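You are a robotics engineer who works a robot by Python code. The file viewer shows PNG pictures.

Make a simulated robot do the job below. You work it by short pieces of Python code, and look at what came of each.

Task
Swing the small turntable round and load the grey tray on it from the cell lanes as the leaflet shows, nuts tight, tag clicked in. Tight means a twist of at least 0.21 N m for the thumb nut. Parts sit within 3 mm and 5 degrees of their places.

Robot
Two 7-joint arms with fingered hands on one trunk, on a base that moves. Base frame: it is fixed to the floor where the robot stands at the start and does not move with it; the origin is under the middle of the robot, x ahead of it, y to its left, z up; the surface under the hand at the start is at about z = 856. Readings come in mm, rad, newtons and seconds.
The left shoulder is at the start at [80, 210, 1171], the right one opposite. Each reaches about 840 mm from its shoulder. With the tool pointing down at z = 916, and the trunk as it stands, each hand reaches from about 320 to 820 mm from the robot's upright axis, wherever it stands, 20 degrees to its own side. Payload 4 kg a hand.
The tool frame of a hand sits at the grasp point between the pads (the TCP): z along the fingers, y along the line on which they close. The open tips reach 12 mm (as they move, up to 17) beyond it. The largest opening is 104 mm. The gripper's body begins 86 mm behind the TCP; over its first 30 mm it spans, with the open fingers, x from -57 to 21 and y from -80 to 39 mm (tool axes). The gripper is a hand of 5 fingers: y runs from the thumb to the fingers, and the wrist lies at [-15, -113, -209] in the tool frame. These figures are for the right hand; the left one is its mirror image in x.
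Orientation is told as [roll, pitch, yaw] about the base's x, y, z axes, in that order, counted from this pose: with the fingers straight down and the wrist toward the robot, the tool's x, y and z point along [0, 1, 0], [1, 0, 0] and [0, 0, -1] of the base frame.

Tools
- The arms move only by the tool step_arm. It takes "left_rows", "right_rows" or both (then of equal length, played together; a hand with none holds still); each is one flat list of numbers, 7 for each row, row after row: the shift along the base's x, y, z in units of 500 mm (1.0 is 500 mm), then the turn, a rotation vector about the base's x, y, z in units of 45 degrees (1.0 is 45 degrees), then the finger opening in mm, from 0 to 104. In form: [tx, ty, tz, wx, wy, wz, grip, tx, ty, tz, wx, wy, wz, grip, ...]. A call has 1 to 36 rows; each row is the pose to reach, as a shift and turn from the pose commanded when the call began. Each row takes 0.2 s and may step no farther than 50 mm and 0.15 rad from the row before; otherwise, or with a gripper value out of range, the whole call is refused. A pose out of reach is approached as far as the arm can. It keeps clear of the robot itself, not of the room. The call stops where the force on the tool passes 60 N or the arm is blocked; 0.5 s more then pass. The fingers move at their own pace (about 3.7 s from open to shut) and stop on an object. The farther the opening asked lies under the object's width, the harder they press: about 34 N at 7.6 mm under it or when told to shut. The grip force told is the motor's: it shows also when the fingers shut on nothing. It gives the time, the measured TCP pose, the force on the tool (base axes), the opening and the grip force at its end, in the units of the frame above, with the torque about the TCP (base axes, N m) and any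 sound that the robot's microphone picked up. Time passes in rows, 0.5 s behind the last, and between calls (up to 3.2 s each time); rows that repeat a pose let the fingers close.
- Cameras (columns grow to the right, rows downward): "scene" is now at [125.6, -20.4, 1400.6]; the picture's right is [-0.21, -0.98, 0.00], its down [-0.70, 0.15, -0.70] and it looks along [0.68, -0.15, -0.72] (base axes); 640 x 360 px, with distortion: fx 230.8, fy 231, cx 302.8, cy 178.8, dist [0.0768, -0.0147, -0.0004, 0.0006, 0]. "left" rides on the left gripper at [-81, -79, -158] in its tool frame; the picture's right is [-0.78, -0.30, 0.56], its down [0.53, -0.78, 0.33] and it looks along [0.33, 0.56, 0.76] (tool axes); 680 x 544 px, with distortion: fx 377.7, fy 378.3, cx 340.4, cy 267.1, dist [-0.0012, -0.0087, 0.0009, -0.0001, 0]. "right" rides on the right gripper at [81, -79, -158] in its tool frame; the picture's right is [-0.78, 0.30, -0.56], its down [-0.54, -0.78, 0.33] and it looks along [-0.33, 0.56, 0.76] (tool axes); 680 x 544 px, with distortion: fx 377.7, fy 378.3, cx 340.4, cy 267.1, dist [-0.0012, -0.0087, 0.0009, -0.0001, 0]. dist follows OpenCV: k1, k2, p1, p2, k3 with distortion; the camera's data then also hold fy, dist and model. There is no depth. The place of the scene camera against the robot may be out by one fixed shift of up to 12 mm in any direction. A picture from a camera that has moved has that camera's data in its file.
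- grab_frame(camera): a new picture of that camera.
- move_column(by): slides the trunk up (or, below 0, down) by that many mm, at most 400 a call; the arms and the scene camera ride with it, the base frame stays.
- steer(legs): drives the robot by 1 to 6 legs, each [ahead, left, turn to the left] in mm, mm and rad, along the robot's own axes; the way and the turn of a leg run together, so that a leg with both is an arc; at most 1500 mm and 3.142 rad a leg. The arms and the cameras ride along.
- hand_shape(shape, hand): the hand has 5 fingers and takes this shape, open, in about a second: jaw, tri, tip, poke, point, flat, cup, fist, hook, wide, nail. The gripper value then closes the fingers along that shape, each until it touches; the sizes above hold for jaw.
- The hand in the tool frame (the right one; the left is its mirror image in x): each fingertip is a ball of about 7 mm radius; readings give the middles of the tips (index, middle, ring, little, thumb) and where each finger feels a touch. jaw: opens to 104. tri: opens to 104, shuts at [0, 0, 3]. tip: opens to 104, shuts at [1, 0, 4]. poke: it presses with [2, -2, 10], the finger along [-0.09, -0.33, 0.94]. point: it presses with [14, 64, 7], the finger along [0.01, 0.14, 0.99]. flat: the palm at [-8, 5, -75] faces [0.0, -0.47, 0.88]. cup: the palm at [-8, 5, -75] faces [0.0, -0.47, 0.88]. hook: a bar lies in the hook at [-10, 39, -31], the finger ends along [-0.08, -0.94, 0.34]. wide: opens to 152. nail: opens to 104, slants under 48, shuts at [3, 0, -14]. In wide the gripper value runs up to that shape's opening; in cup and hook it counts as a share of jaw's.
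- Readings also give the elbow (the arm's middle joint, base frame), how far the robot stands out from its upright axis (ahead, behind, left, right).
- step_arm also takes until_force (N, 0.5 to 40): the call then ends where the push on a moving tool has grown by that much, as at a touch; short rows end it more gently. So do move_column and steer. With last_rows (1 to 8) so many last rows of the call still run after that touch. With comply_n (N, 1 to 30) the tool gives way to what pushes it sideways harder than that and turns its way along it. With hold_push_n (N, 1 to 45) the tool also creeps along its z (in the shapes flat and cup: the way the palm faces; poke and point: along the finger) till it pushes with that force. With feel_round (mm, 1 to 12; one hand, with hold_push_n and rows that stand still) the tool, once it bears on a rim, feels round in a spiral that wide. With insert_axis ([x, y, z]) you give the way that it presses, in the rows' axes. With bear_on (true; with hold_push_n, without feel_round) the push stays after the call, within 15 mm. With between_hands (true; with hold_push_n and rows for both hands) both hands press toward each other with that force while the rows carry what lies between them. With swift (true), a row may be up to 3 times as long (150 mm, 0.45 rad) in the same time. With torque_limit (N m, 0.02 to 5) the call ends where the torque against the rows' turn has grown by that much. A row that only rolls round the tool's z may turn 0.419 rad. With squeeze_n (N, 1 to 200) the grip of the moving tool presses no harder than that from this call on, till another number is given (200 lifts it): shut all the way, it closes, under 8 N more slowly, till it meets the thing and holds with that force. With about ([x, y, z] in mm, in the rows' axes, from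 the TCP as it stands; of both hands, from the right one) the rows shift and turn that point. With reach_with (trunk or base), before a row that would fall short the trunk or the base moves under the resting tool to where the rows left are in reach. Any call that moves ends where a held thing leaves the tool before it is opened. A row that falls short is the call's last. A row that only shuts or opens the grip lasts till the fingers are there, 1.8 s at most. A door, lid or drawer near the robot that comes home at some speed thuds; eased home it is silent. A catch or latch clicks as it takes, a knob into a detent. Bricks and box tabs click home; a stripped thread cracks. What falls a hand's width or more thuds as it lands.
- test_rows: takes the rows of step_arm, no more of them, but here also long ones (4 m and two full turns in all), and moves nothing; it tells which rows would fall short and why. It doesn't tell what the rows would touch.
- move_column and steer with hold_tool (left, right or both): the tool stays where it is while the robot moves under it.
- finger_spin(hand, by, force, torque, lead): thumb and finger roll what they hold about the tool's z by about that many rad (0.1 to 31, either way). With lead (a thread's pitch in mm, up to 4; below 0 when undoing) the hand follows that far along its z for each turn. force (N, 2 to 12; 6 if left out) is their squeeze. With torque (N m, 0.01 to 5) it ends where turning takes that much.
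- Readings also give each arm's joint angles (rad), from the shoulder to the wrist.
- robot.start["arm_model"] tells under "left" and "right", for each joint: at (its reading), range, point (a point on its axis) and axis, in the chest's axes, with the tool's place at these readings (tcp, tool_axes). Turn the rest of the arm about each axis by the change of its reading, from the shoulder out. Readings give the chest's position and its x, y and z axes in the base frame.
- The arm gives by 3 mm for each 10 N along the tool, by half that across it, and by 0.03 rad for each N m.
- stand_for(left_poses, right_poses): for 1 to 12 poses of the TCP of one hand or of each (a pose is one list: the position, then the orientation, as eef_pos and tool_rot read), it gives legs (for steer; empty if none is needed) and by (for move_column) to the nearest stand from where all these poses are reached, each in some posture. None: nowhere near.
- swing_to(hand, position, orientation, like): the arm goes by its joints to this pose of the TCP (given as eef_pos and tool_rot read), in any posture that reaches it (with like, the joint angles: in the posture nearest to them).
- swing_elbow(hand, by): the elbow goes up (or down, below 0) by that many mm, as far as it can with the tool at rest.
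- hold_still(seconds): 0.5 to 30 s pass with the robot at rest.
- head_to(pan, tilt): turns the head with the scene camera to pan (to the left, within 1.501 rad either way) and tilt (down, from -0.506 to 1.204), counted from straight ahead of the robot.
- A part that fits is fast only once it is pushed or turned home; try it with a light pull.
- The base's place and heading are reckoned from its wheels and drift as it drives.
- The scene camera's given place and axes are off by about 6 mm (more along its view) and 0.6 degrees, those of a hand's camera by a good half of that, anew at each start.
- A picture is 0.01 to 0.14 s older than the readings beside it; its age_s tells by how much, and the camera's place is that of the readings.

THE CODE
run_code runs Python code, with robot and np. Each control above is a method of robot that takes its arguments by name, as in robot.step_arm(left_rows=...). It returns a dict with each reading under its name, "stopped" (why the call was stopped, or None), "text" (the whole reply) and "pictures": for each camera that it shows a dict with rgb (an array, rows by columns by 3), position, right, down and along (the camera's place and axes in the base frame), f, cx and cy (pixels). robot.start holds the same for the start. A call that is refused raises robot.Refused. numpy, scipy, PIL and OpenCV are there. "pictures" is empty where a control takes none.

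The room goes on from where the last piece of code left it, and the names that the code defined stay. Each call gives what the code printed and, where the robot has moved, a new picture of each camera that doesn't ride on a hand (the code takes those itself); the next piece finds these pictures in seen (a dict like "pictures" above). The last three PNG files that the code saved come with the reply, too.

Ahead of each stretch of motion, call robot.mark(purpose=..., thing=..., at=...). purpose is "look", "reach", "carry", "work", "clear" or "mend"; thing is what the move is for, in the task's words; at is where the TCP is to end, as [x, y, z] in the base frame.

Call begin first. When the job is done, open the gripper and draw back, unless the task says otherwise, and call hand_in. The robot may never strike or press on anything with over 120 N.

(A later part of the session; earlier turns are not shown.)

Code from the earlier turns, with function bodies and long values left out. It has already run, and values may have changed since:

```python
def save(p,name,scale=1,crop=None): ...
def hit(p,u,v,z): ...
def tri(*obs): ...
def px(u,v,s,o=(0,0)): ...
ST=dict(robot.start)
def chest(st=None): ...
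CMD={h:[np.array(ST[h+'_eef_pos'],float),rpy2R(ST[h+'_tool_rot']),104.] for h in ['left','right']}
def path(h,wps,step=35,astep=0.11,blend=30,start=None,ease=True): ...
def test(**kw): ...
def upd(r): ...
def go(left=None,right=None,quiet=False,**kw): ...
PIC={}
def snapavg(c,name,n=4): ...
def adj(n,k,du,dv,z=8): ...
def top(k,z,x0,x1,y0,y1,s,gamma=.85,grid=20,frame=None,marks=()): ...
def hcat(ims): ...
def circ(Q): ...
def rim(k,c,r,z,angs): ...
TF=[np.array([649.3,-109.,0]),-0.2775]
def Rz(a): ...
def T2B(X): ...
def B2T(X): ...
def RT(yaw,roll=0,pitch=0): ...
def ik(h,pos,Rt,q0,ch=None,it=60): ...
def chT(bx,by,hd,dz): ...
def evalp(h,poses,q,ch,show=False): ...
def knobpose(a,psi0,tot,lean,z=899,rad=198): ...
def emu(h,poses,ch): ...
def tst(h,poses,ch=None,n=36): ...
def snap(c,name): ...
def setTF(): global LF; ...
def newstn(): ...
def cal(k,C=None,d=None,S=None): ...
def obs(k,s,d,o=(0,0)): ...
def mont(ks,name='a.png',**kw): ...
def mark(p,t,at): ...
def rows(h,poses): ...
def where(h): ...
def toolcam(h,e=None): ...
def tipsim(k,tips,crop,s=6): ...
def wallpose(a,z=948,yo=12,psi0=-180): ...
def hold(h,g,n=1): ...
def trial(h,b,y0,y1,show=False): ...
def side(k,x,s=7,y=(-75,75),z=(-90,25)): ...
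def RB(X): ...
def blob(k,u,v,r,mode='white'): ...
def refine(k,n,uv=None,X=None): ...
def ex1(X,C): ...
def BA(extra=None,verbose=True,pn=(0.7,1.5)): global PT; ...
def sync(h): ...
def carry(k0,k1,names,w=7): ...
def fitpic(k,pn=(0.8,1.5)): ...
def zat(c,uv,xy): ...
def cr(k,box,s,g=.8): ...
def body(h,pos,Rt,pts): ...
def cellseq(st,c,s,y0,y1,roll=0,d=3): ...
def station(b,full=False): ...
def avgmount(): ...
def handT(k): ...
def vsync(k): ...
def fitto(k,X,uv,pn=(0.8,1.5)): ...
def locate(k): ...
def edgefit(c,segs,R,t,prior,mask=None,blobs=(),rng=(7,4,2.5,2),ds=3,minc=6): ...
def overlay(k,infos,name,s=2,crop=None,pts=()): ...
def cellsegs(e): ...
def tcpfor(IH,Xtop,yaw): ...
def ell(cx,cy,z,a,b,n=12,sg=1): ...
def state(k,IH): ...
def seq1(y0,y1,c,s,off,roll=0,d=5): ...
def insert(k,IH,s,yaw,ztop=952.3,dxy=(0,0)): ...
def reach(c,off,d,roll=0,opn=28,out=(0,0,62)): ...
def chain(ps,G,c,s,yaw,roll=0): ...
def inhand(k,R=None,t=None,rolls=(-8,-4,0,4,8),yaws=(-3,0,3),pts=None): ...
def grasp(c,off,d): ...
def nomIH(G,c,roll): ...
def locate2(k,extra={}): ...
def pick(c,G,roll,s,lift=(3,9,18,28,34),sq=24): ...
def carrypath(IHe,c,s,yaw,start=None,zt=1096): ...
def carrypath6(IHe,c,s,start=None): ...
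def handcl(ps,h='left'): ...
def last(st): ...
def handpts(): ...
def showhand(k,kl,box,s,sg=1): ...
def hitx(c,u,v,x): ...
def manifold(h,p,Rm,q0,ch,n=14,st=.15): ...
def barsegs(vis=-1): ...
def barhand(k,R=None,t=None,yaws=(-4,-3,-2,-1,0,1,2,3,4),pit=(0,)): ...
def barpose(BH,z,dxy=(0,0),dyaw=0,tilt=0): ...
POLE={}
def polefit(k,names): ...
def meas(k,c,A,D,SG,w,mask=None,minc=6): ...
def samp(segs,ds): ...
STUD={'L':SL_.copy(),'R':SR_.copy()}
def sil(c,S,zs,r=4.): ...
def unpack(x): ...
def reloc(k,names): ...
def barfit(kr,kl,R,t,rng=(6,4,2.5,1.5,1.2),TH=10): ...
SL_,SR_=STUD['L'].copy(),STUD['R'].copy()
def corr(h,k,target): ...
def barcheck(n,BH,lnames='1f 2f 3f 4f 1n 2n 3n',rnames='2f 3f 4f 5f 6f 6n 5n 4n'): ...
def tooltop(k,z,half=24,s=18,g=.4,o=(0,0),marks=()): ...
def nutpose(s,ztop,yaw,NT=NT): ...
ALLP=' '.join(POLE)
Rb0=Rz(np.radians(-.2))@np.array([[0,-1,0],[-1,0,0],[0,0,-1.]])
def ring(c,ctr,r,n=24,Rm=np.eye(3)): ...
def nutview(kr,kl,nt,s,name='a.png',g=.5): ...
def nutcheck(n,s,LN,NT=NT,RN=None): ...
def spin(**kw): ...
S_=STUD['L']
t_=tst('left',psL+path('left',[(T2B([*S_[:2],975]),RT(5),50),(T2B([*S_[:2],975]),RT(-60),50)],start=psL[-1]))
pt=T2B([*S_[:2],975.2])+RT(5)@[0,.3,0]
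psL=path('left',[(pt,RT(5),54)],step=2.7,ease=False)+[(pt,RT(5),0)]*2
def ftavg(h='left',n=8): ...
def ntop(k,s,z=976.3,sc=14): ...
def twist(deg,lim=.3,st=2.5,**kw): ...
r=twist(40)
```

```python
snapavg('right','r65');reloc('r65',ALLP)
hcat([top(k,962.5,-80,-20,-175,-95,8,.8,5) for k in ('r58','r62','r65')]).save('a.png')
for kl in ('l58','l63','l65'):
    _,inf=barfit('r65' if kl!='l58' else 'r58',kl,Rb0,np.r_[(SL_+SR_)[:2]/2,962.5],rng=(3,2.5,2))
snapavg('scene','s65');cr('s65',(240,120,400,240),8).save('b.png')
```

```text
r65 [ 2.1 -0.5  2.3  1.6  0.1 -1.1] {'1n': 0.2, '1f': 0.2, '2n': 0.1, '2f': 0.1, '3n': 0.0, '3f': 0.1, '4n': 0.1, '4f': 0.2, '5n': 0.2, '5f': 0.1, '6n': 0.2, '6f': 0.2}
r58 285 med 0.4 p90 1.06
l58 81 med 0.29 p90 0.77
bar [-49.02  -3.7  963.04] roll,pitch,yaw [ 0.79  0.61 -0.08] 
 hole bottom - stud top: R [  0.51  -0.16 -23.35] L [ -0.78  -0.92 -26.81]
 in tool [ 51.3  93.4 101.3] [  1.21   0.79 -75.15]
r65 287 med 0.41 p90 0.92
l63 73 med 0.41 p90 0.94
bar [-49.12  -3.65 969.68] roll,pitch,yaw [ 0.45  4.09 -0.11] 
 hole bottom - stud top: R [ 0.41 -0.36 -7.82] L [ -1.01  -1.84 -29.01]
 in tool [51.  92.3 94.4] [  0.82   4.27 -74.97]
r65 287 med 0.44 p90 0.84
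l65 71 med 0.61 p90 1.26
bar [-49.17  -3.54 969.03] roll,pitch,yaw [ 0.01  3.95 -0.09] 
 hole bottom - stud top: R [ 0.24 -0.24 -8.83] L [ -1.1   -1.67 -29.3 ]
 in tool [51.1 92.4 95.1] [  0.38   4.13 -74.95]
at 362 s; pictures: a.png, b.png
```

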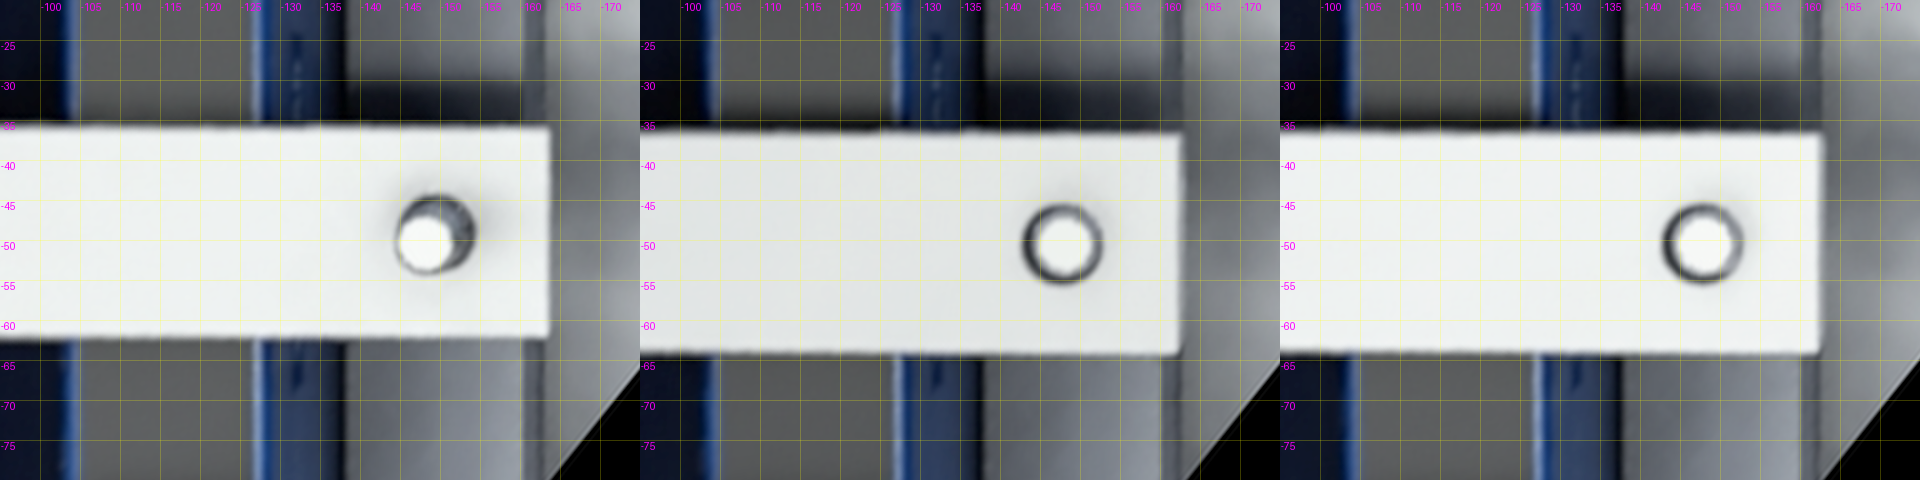

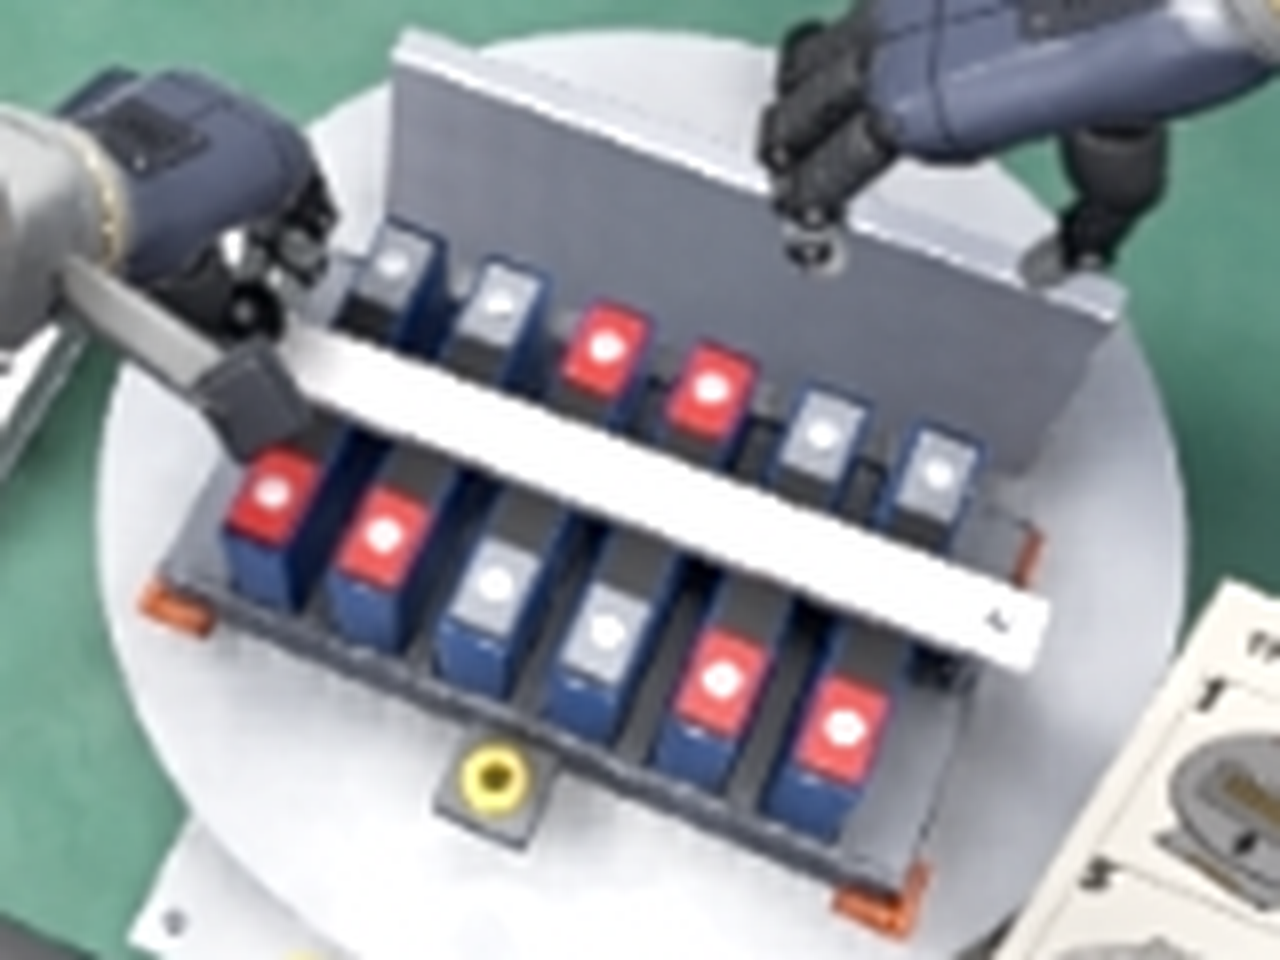

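```python
def barlift(n):
    k='r'+n;snapavg('right',k,3);reloc_q(k,' '.join(q for q in POLE if q[0] in '3456'));c=cal(k)
    ys=np.arange(-158,-100,2.);out=[]
    for x0,sg in ((-36,-1),(-63,1)):
        A=np.c_[ys*0+x0,ys,ys*0+962.5];ok,m,nn=meas(k,c,A,np.tile([0,1.,0],(len(A),1)),np.tile([sg,0,0.],(len(A),1)),5)
        out.append(np.median([hit(c,*q,962.5)[0] for q in m[ok]]))
    return out[0]-out[1],np.mean(out),c['position']
import io,contextlib
def reloc_q(k,n):
    with contextlib.redirect_stdout(io.StringIO()): reloc(k,n)
print(barlift('65b'))
p,Rm,g=CMD['left']
pc=p+Rz(TF[1])@[0,-1.5,.8]
ps=[(pc,RT(y),0) for y in np.linspace(-7,85,16)]
print(tst('left',ps));evalp('left',ps[::3],ST['left_joint angles'],chest(),True)
mark('mend','thumb nut',pc)
for y in (25,55):
    r=go(left=path('left',[(pc,RT(y),0)],astep=.12),quiet=True);where('left');print(barlift('66_%d'%y))
    if r['stopped']: break
snapavg('left','l66');reloc('l66','1f 2f 3f 1n 2n 3n');print(handT('l66')[0])
hcat([ntop('l65','L'),ntop('l66','L')]).save('a.png');save(PIC['r66_55'],'b.png',1.5)
```

```text
(np.float64(27.691393022792766), np.float64(-50.27150080948178), array([ -29.109, -170.917, 1217.296]))
every row is in reach
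[-49. 142. 975.] cl 254 35 e 0.0 [-1.07 -0.31  0.82  2.01  0.27 -1.15 -0.06] elb [-447.  193. 1098.] wr [-160.  171. 1184.]
[-49. 142. 975.] cl 225 35 e 0.0 [-1.01 -0.29  0.63  2.03 -0.07 -1.2   0.39] elb [-446.  188. 1096.] wr [-163.  134. 1184.]
[-49. 142. 975.] cl 205 35 e 0.0 [-0.99 -0.21  0.51  2.01 -0.34 -1.35  0.77] elb [-430.  174. 1090.] wr [-155.   99. 1184.]
[-49. 142. 975.] cl 201 35 e 0.0 [-0.99 -0.1   0.44  1.93 -0.54 -1.55  1.07] elb [-405.  154. 1083.] wr [-136.   68. 1184.]
[-49. 142. 975.] cl 213 35 e 0.0 [-0.99  0.03  0.42  1.83 -0.66 -1.74  1.31] elb [-377.  128. 1079.] wr [-108.   44. 1184.]
[-49. 142. 975.] cl 212 23 e 0.0 [-0.99  0.16  0.45  1.71 -0.75 -1.9   1.53] elb [-347.  101. 1081.] wr [ -74.   30. 1184.]
left T pos [-47.4 139.8 974.7] rpy [-0.2 -0.3 24.7] F [-0.7 -3.7  0.3] Tq [-0.   -0.03 -0.04] w 17.7 gf 30.2 tips [[-10.2, 12.6, 2.9], [5.5, 18.6, 4.3], [24.9, -3.8, -65.9], [36.7, -5.2, -69.7], [7.1, -18.9, 2.4]]
(np.float64(27.795964442254004), np.float64(-50.99410624247219), array([ -28.463, -172.127, 1217.166]))
left T pos [-47.  141.  974.4] rpy [ 0.  -0.2 54.4] F [-0.3  1.5  0.1] Tq [-0.01 -0.03 -0.06] w 19.4 gf 30.4 tips [[-9.2, 14.7, 3.1], [9.6, 15.6, 3.9], [24.9, -3.8, -65.9], [36.7, -5.2, -69.7], [-1.7, -19.1, 2.6]]
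(np.float64(27.44393442143295), np.float64(-50.6008688704472), array([ -29.407, -171.344, 1217.183]))
l66 [-1.2  0.5  0.6 -1.  -1.2 -1.3] {'1f': 0.6, '2f': 0.2, '1n': 0.1}
[-48.126 142.503 974.307]
at 366 s; pictures: scene, a.png, b.png
```

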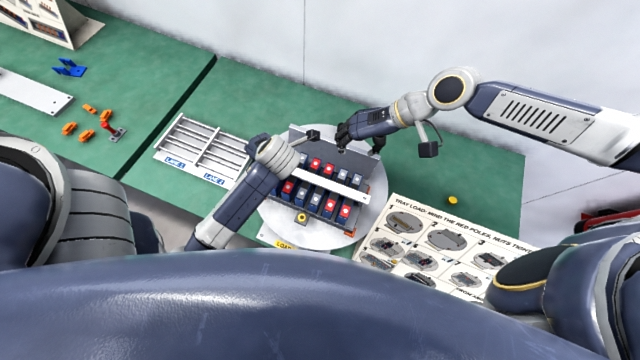

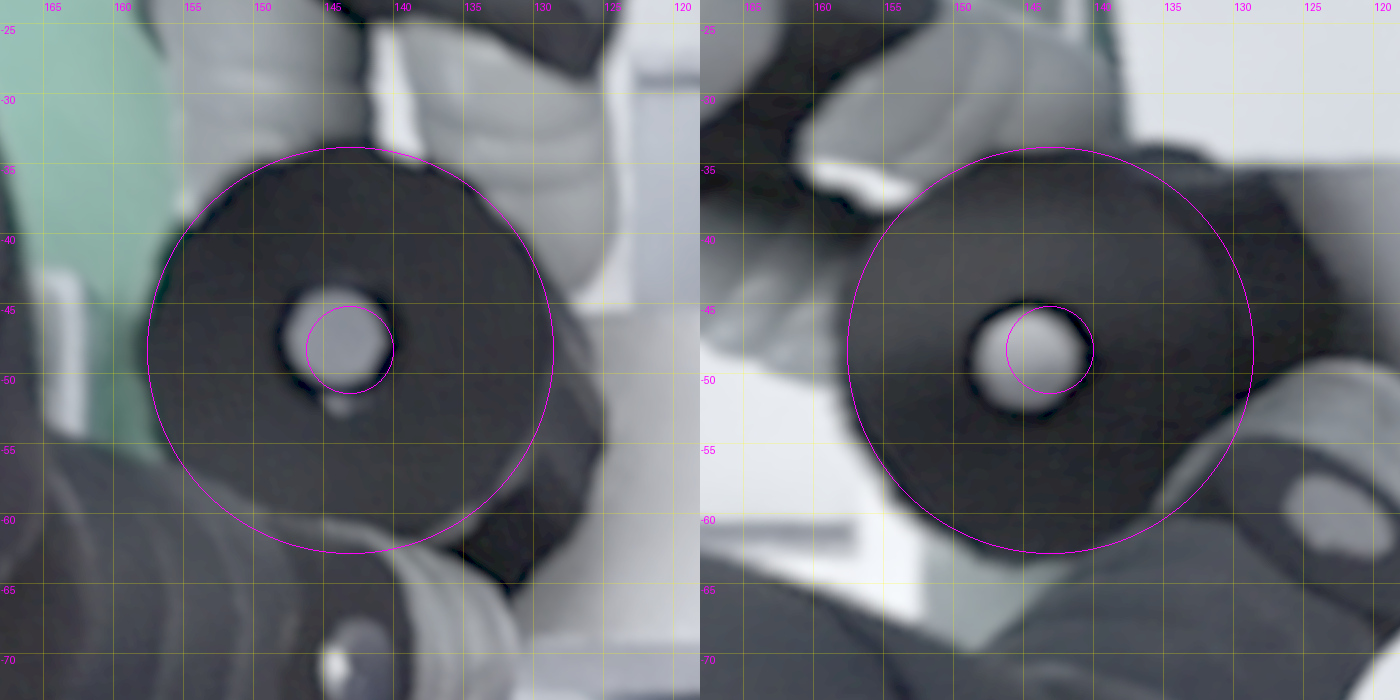

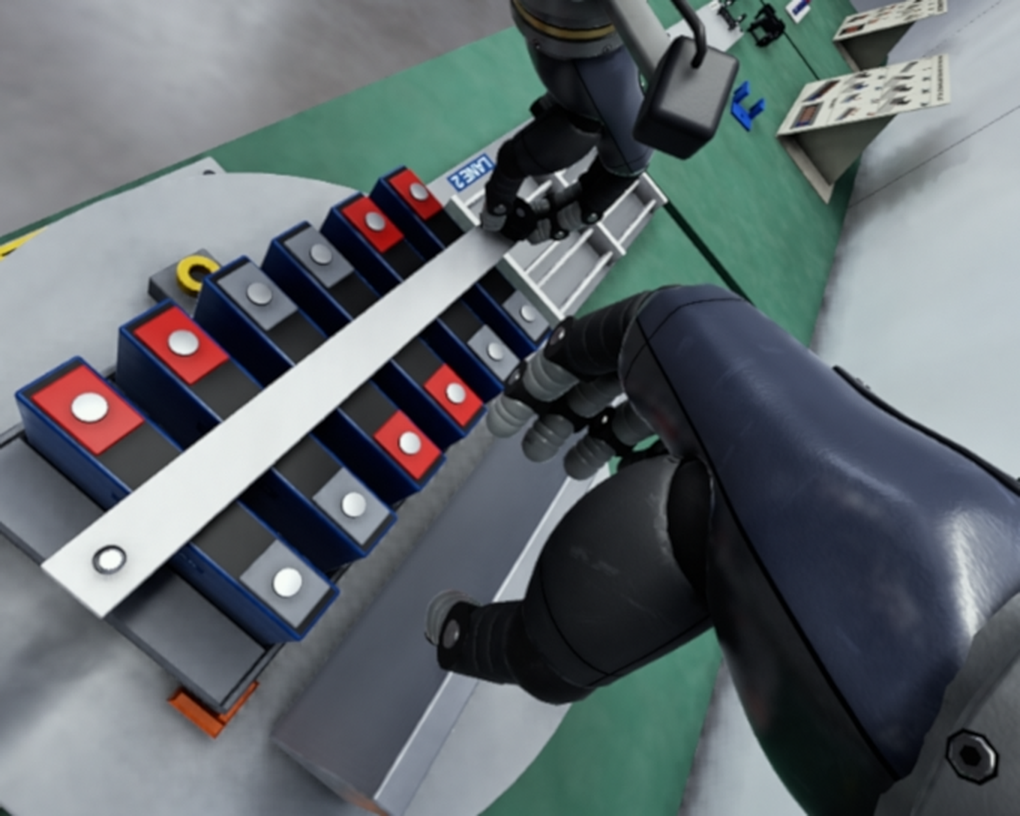

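```python
pc=CMD['left'][0]+[0,0,.8]
def roll(y0,y1,g0,g1=None,st=14,p=None):
    return path('left',[(pc if p is None else p,RT(y1),g0 if g1 is None else g1)],start=(pc if p is None else p,RT(y0),g0),astep=np.radians(st))
a=roll(55,85,0,st=8);b=[(pc,RT(85),44)]+roll(85,-45,44,st=8.3);c_=[(pc,RT(-45),0)]+roll(-45,85,0,st=8.3)
print(tst('left',a+b),tst('left',a+b+c_))
assert 'every row' in tst('left',a+b)
r=go(left=a+b,quiet=True);where('left');print(barlift('67'))
snapavg('left','l67');reloc('l67','2f 3f 4f 5f 1n 2n 3n 4n');print(handT('l67')[0],B2T(pc));hcat([cr('l67',(250,230,420,420),4,.5),ntop('l67','L')]).save('a.png')
```

```text
every row is in reach every row is in reach
left T pos [-48.  141.7 976.4] rpy [  0.   -0.1 -45.6] F [-0.1  0.4  0.1] Tq [-0.01 -0.   -0.02] w 44.0 gf 0.1 tips [[-8.7, 29.2, 4.4], [8.6, 29.3, 4.5], [24.9, -6.5, -55.0], [35.7, -9.3, -61.0], [-0.3, -30.2, 3.5]]
(np.float64(27.424644473505367), np.float64(-50.59379472277685), array([ -29.668, -171.269, 1217.261]))
l67 [-0.   1.4  0.2  1.   0.  -0.3] {'2f': 0.2, '3f': 0.1, '4f': 0.1, '5f': 0.1, '1n': 0.5, '2n': 0.1, '3n': 0.3, '4n': 0.2}
[-47.952 142.814 975.406] [-48.736 142.152 975.618]
at 372 s; pictures: scene, a.png
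```

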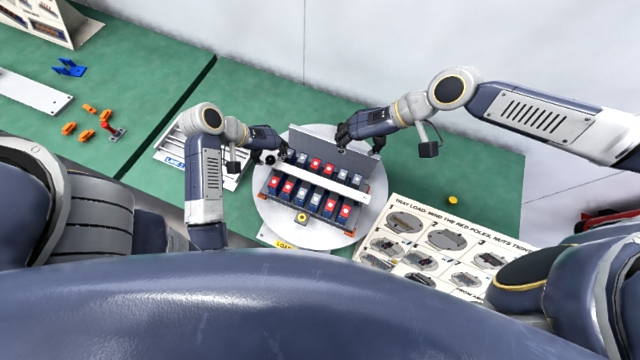

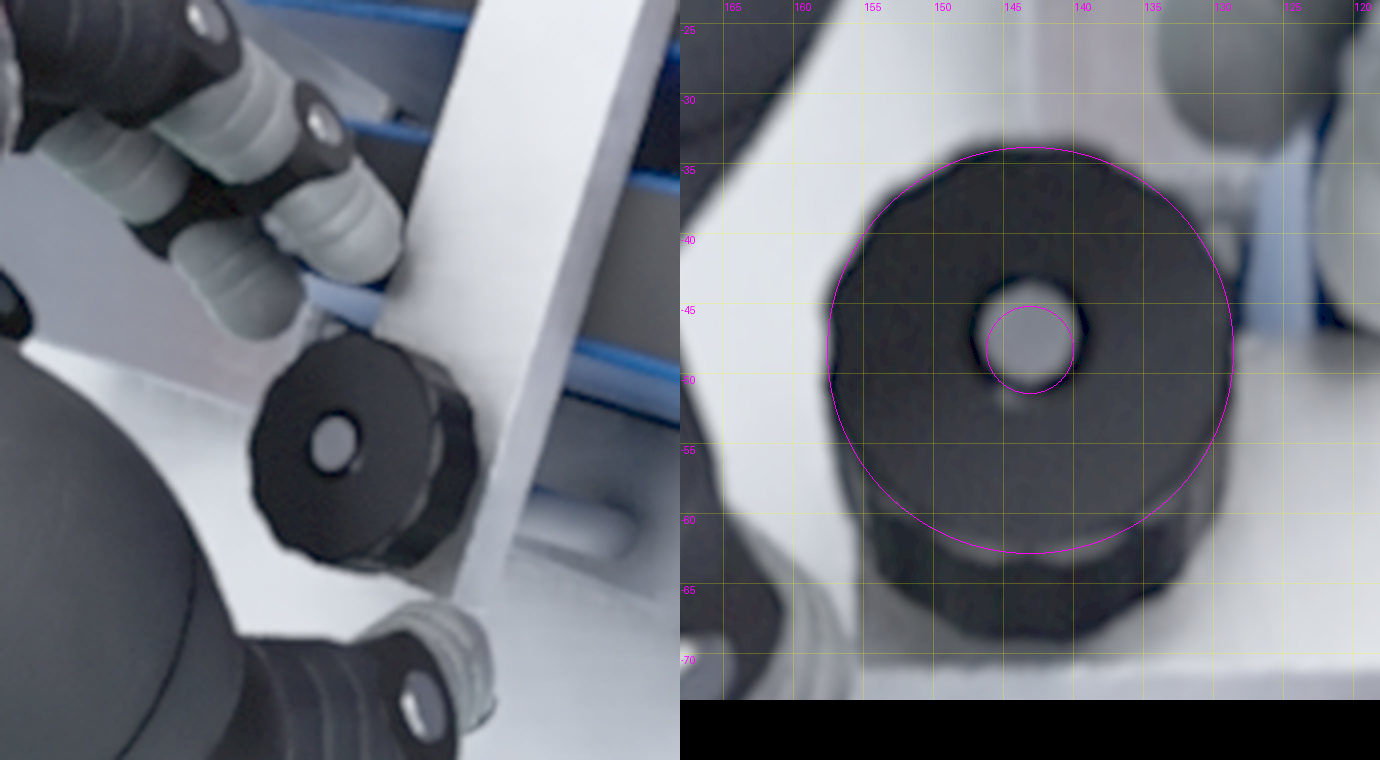

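```python
pc=pc+Rz(TF[1])@[0,.4,0]
c_=[(pc,RT(-45),0)]+roll(-45,85,0,st=8.3)
r=go(left=c_,quiet=True,squeeze_n=16);where('left');print(barlift('68'))
snapavg('left','l68');reloc('l68','1f 2f 1n');print(handT('l68')[0],B2T(pc));hcat([cr('l68',(250,230,420,420),4,.5),ntop('l68','L')]).save('a.png')
hcat([top(k,962.5,-80,-20,-175,-115,8,.8,5) for k in ('r58','r65','r67','r68')]).save('b.png')
```

```text
left T pos [-47.4 142.5 978.3] rpy [-0.3 -0.3 84.4] F [-2.5 -1.4  0.4] Tq [-0.03  0.02 -0.05] w 20.4 gf 16.0 tips [[-9.0, 15.7, 2.7], [9.0, 14.8, 4.2], [25.9, -4.3, -66.5], [36.8, -4.5, -70.4], [1.1, -19.7, 3.5]]
(np.float64(26.460006846488298), np.float64(-49.769996576753925), array([ -29.419, -170.802, 1217.097]))
l68 [-0.3 -0.2  0.6  2.4  0.1  3.2] {'1f': 0.4, '2f': 0.2, '1n': 2.6}
[-50.051 142.861 976.687] [-48.736 142.552 975.618]
at 377 s; pictures: scene, a.png, b.png
```

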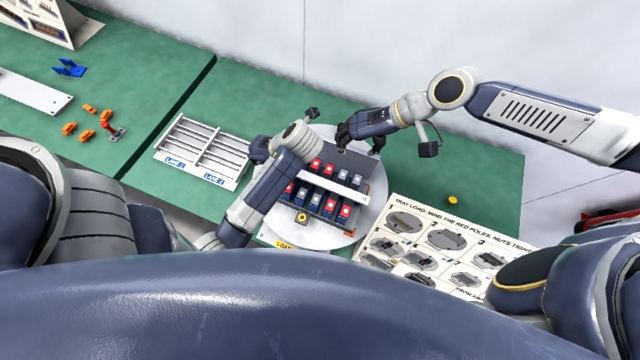

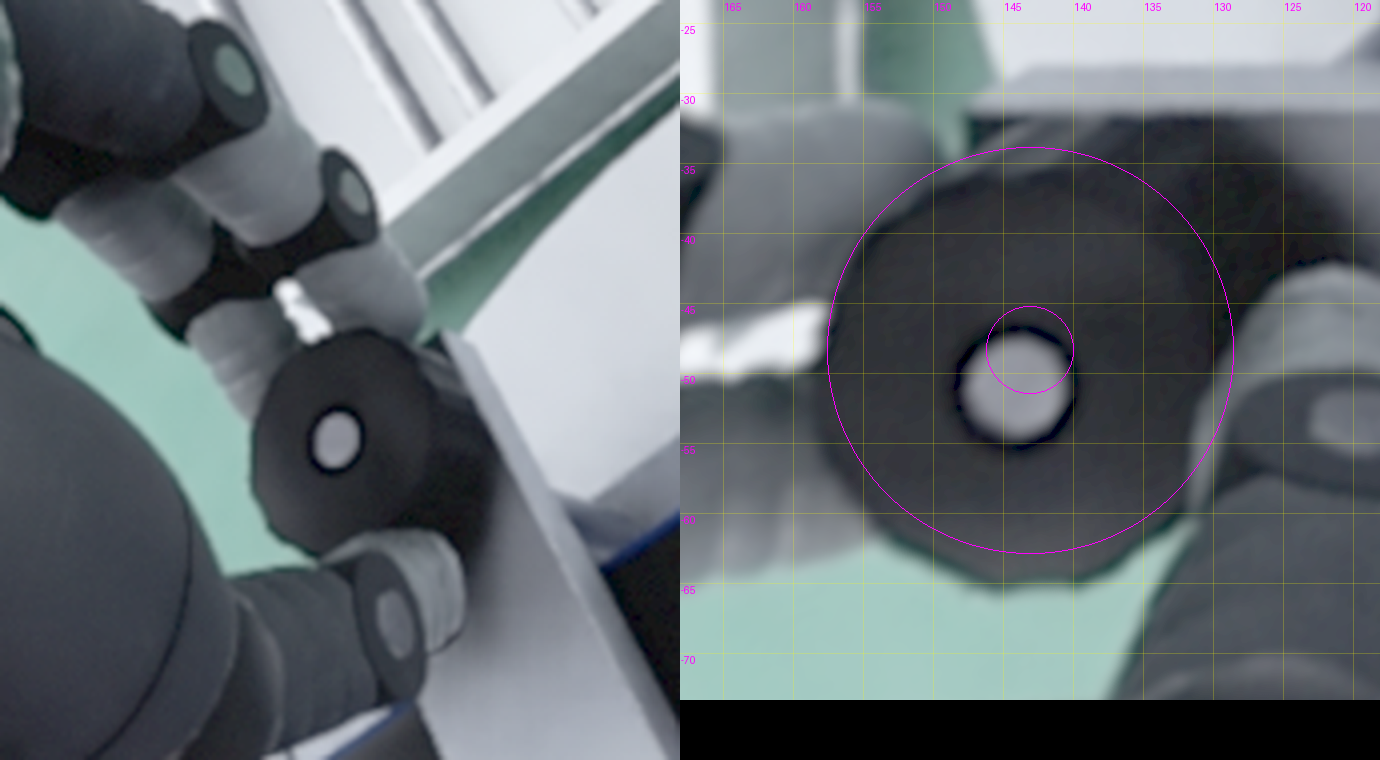

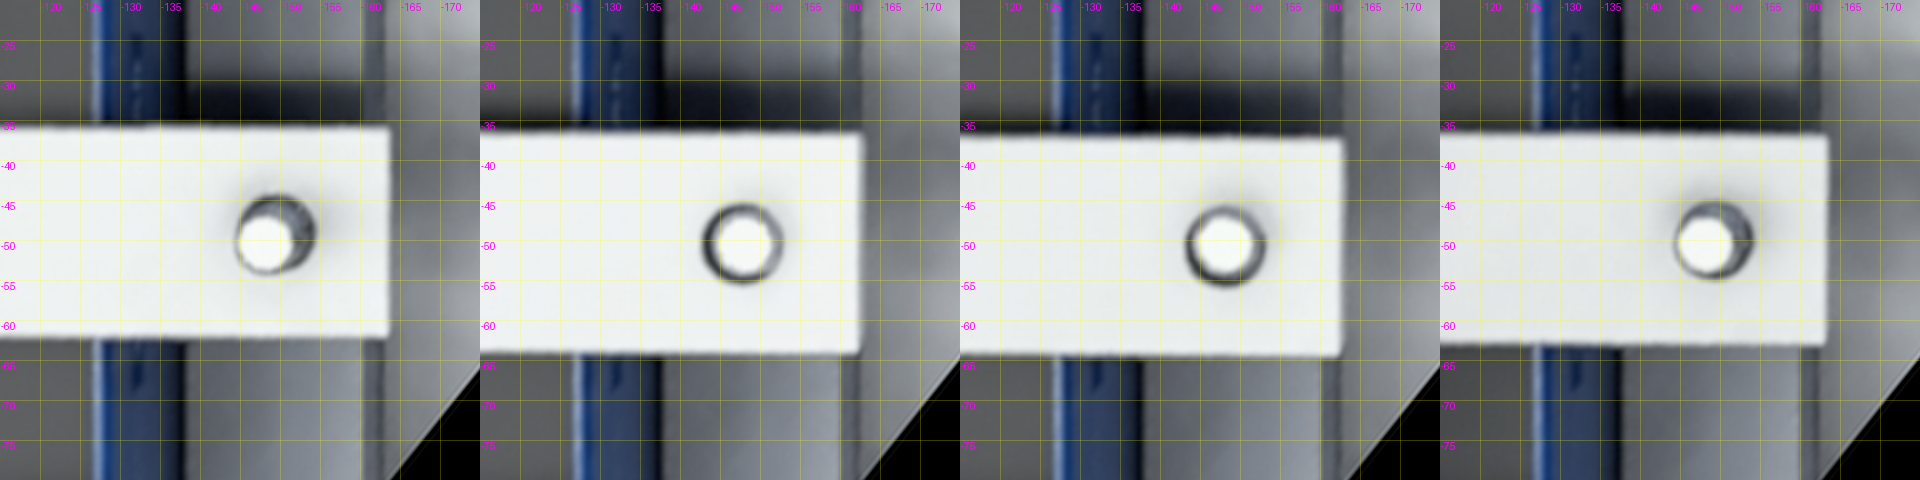

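```python
print(tri((cal('l49b'),*px(1047,776,2)),(cal('l48'),*px(1089,801,2)),(cal('l54'),*px(735,785,2)),(cal('l63'),*px(622,656,2))))
hcat([top('l49b',802,20,180,190,320,4.5,.7,10),top('l54',802,20,180,190,320,4.5,.7,10),top('l62b',816.5,20,180,190,320,4.5,.7,10)]).save('a.png')
p,Rm,_=CMD['left']
psL=[(p,Rm,40)]+path('left',[(p+[0,0,30],RT(80),48,12),(T2B([80,240,1005]),RT(0),70),(T2B([98,235.2,885]),RT(-13),90)],start=(p,Rm,40),step=25,astep=.12,blend=30)
print(len(psL),tst('left',psL));evalp('left',psL[::3]+psL[-1:],ST['left_joint angles'],chest(),True)
qR=ST['right_joint angles'];ch=chest()
for dz in (0,-60,-100):
  for yw in (45,60,90,120):
    ps=path('right',[(T2B([110,-330,1100]),RT(100)),(T2B([126,-441,950]),RT(yw)),(T2B([126,-441,815]),RT(yw))]);o=evalp('right',ps,qR,(ch[0]+[0,0,dz],ch[1]));print(dz,yw,np.round(o[:3],3),o[3].round(2))
```

```text
(array([ 54.284, 264.06 , 834.661]), array([1.788, 1.747, 2.414, 1.47 ]))
21 every row is in reach
[-49. 143. 976.] cl 213 23 e 0.0 [-0.96  0.16  0.43  1.71 -0.75 -1.9   1.53] elb [-346.  101. 1080.] wr [ -74.   31. 1185.]
[ -43.  147. 1002.] cl 233 23 e 0.0 [-0.96  0.18  0.44  1.79 -0.77 -1.9   1.37] elb [-342.   97. 1081.] wr [ -77.   38. 1211.]
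[ -16.  168. 1005.] cl 246 35 e 0.0 [-0.88  0.13  0.47  1.86 -0.65 -1.66  1.01] elb [-353.  108. 1079.] wr [ -86.   78. 1215.]
[  18.  193. 1005.] cl 265 35 e 0.0 [-0.74  0.14  0.55  1.85 -0.42 -1.42  0.54] elb [-348.  107. 1080.] wr [ -80.  133. 1215.]
[  51.  218. 1005.] cl 297 35 e 0.0 [-0.57  0.24  0.62  1.76 -0.13 -1.31 -0.04] elb [-314.   99. 1084.] wr [ -62.  197. 1214.]
[ 79. 237. 993.] cl 313 11 e 0.0 [-0.39  0.38  0.64  1.57  0.11 -1.32 -0.56] elb [-271.  103. 1094.] wr [ -34.  254. 1202.]
[ 92. 237. 922.] cl 316 11 e 0.0 [-0.33  0.38  0.64  1.32  0.22 -1.15 -0.79] elb [-269.  109. 1095.] wr [ -17.  269. 1131.]
[ 98. 235. 885.] cl 317 11 e 0.0 [-0.29  0.4   0.64  1.16  0.27 -1.07 -0.93] elb [-262.  113. 1097.] wr [  -9.  275. 1094.]
0 45 [-12.466   0.      0.249] [ 1.47  0.9  -1.87  0.81  2.05 -0.72 -1.55]
0 60 [3.149 0.    0.328] [ 1.33  0.91 -1.78  0.62  2.1  -0.94 -1.82]
0 90 [50.524  0.001  0.   ] [ 0.89  0.94 -1.68  0.03  2.19 -1.36 -2.39]
0 120 [74.621  0.075  0.   ] [ 0.79  0.97 -1.77  0.03  2.07 -1.49 -2.7 ]
-60 45 [-22.347   0.      0.211] [ 1.57  1.04 -1.94  1.05  1.99 -0.71 -1.35]
-60 60 [-14.842   0.      0.28 ] [ 1.47  1.02 -1.83  0.9   2.01 -0.95 -1.62]
-60 90 [18.436  0.     0.466] [ 1.19  1.05 -1.75  0.55  2.06 -1.31 -2.11]
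-60 120 [52.695  0.     0.103] [ 0.85  1.06 -1.75  0.14  2.03 -1.6  -2.62]
-100 45 [-27.964   0.      0.187] [ 1.61  1.13 -1.94  1.18  1.95 -0.73 -1.23]
-100 60 [-25.715   0.      0.257] [ 1.53  1.09 -1.82  1.04  1.97 -0.97 -1.51]
-100 90 [0.447 0.    0.45 ] [ 1.28  1.11 -1.74  0.73  2.02 -1.34 -2.  ]
-100 120 [30.243  0.     0.295] [ 1.01  1.14 -1.75  0.44  1.97 -1.6  -2.46]
at 377 s; pictures: scene, a.png
```

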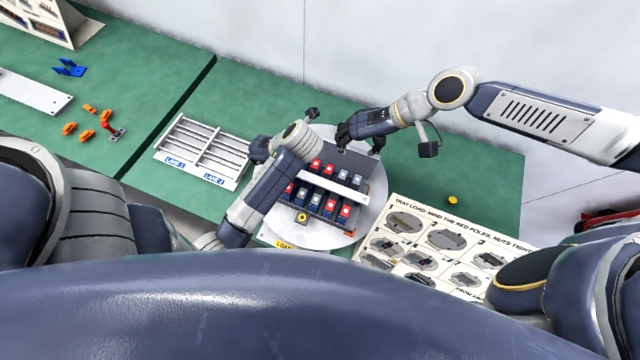

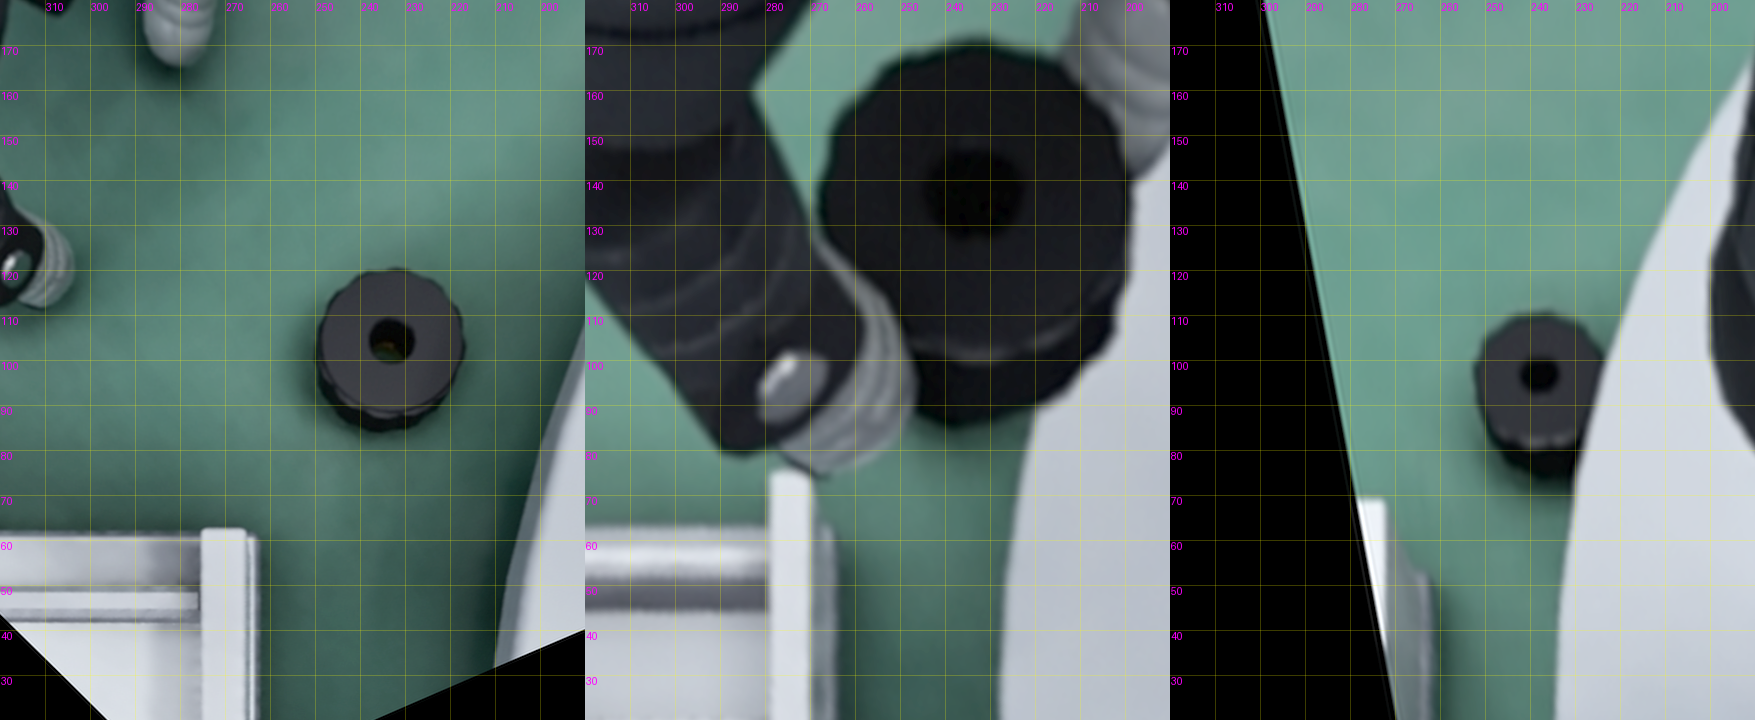

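```python
psR=path('right',[(T2B([122,-240,1045]),RT(130),55)],step=14,astep=.05)
tR=tst('right',psR);eR=evalp('right',psR,qR,chest());print(tR,eR,len(psR))
assert 'every row' in tR and eR[0]>30
mark('reach','thumb nut',T2B([98,235.2,815]))
r=go(left=psL,right=psR,quiet=True);where('left');where('right')
r=robot.hand_shape(shape='tip',hand='left');upd(r);CMD['left'][2]=ST['left_width'];where('left')
snapavg('left','l69');snapavg('right','r69');hcat([cr('l69',(0,0,680,544),1.4),cr('r69',(0,0,680,544),1.4)]).save('a.png')
print(handT('l69')[0]);top('l69',816.5,73,123,210,260,14,.45,5).save('b.png')
```

```text
every row is in reach (np.float64(103.58709585708603), np.float64(2.4717750390158234e-10), np.float64(0.5222128300961659), array([ 0.937,  1.376, -1.755,  1.157,  2.098, -1.485, -1.863])) 15
left T pos [ 98.2 234.9 884.8] rpy [ -0.1   0.2 -13.2] F [ 1.4  0.7 -0.7] Tq [-0.01  0.02  0.02] w 90.6 gf 0.0 tips [[-8.3, 51.1, 4.3], [9.4, 52.2, 3.7], [24.9, -6.9, -55.2], [36.3, -8.0, -62.4], [1.0, -52.8, 3.6]]
right T pos [ 121.  -239.8 1045.9] rpy [  0.4  -0.3 130. ] F [-0.1 -0.4  0.4] Tq [ 0.03  0.03 -0.02] w 53.1 gf 0.0 tips [[6.2, 34.2, 4.3], [-10.8, 33.5, 3.7], [-28.3, 35.9, 0.5], [-41.5, 35.7, -12.5], [-0.4, -34.8, 2.9]]
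left T pos [ 97.9 234.7 885.2] rpy [  0.    0.  -13.2] F [ 0.3 -0.2  0.6] Tq [-0.    0.01 -0.02] w 97.5 gf 0.0 tips [[0.2, 57.2, 3.4], [9.2, -4.3, -45.4], [24.9, -6.9, -55.2], [36.3, -8.0, -62.4], [0.5, -58.9, 1.4]]
[ 97.979 234.281 885.375]
at 386 s; pictures: scene, a.png, b.png
```

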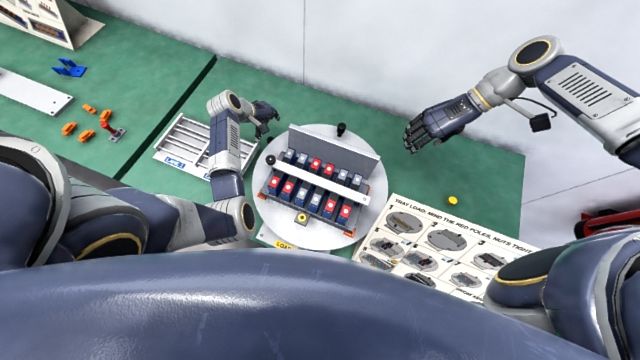

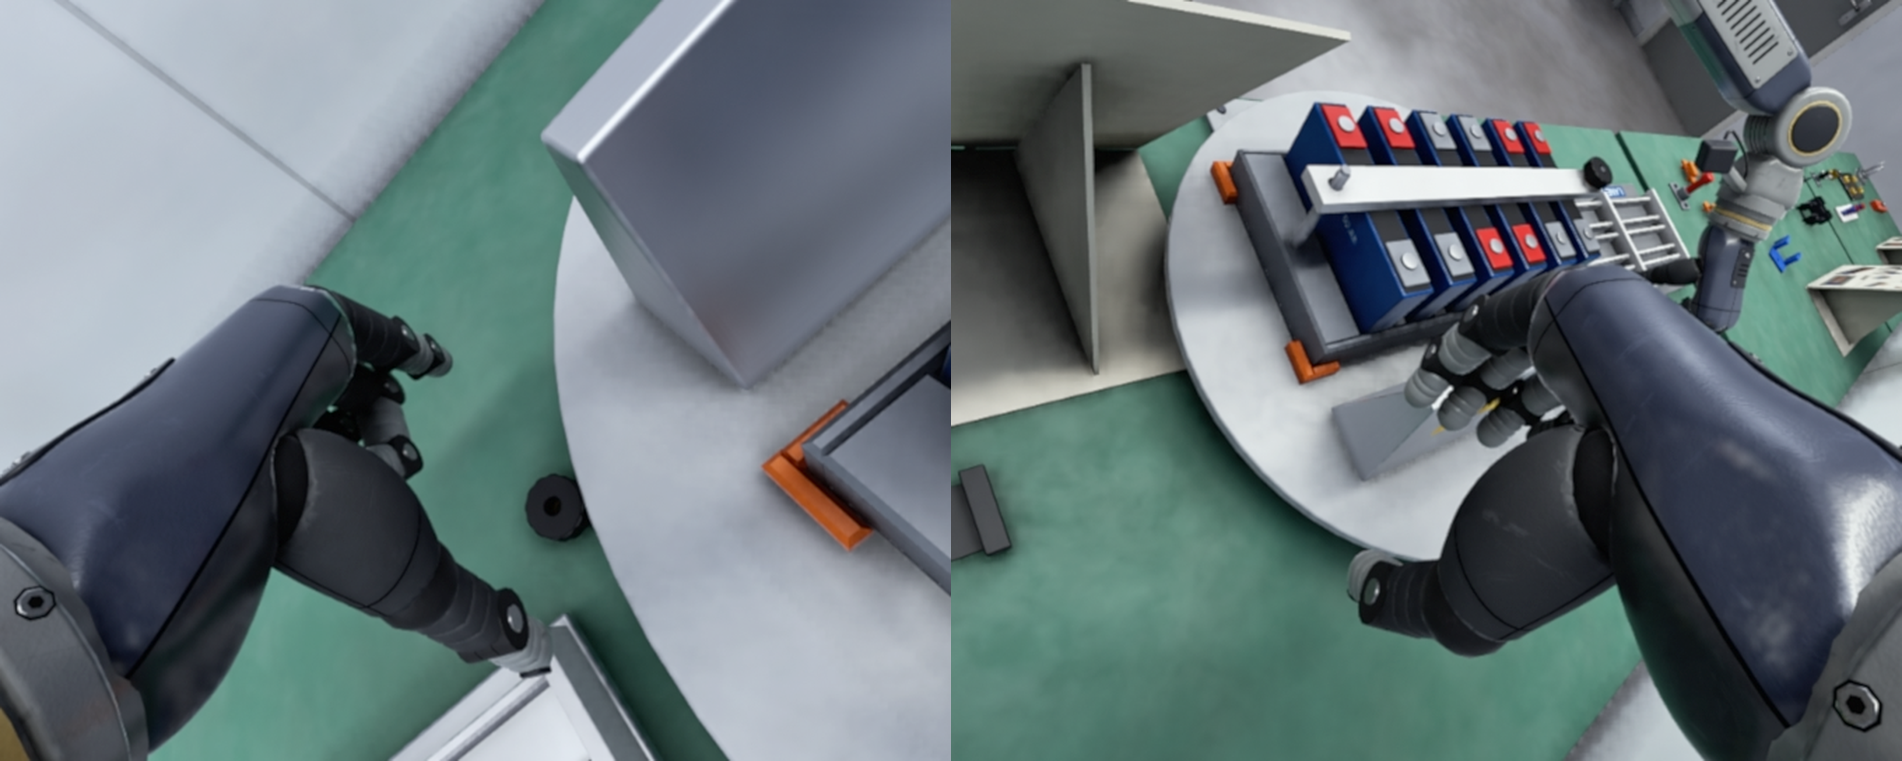

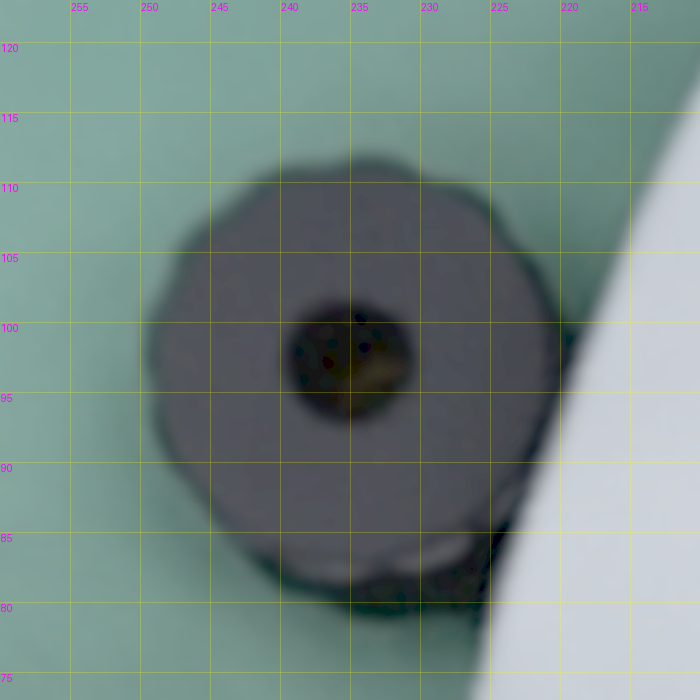

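```python
vsync('l69')
Rl=RT(-14);pl=T2B([97.3,235.0,815.2])-Rl@[-.4,-1.0,0]
psL=path('left',[(pl+[0,0,50],Rl,54,2.5),(pl,Rl,54,5)],blend=0,ease=False)
t_=tst('left',psL);assert 'every row' in t_,t_
r=go(left=psL,until_force=3,quiet=True);where('left')
snapavg('left','l70');print(handT('l70')[0]);hcat([cr('l70',(200,180,480,460),3.2,.6),tooltop('l70',-1)]).save('a.png')
```

```text
seen hand at [ 98.  234.3 885.4] [  0.    0.1 -13.2]
left T pos [ 99.9 234.6 815.9] rpy [ -0.3  -0.1 -14.2] F [0.6 0.8 0.6] Tq [ 0.02 -0.02  0.  ] w 53.8 gf 0.1 tips [[0.1, 34.4, 3.9], [8.5, -2.8, -47.3], [24.9, -6.9, -55.2], [36.4, -8.2, -61.6], [-0.9, -35.0, 2.7]]
[ 99.902 234.746 815.782]
at 392 s; pictures: scene, a.png
```

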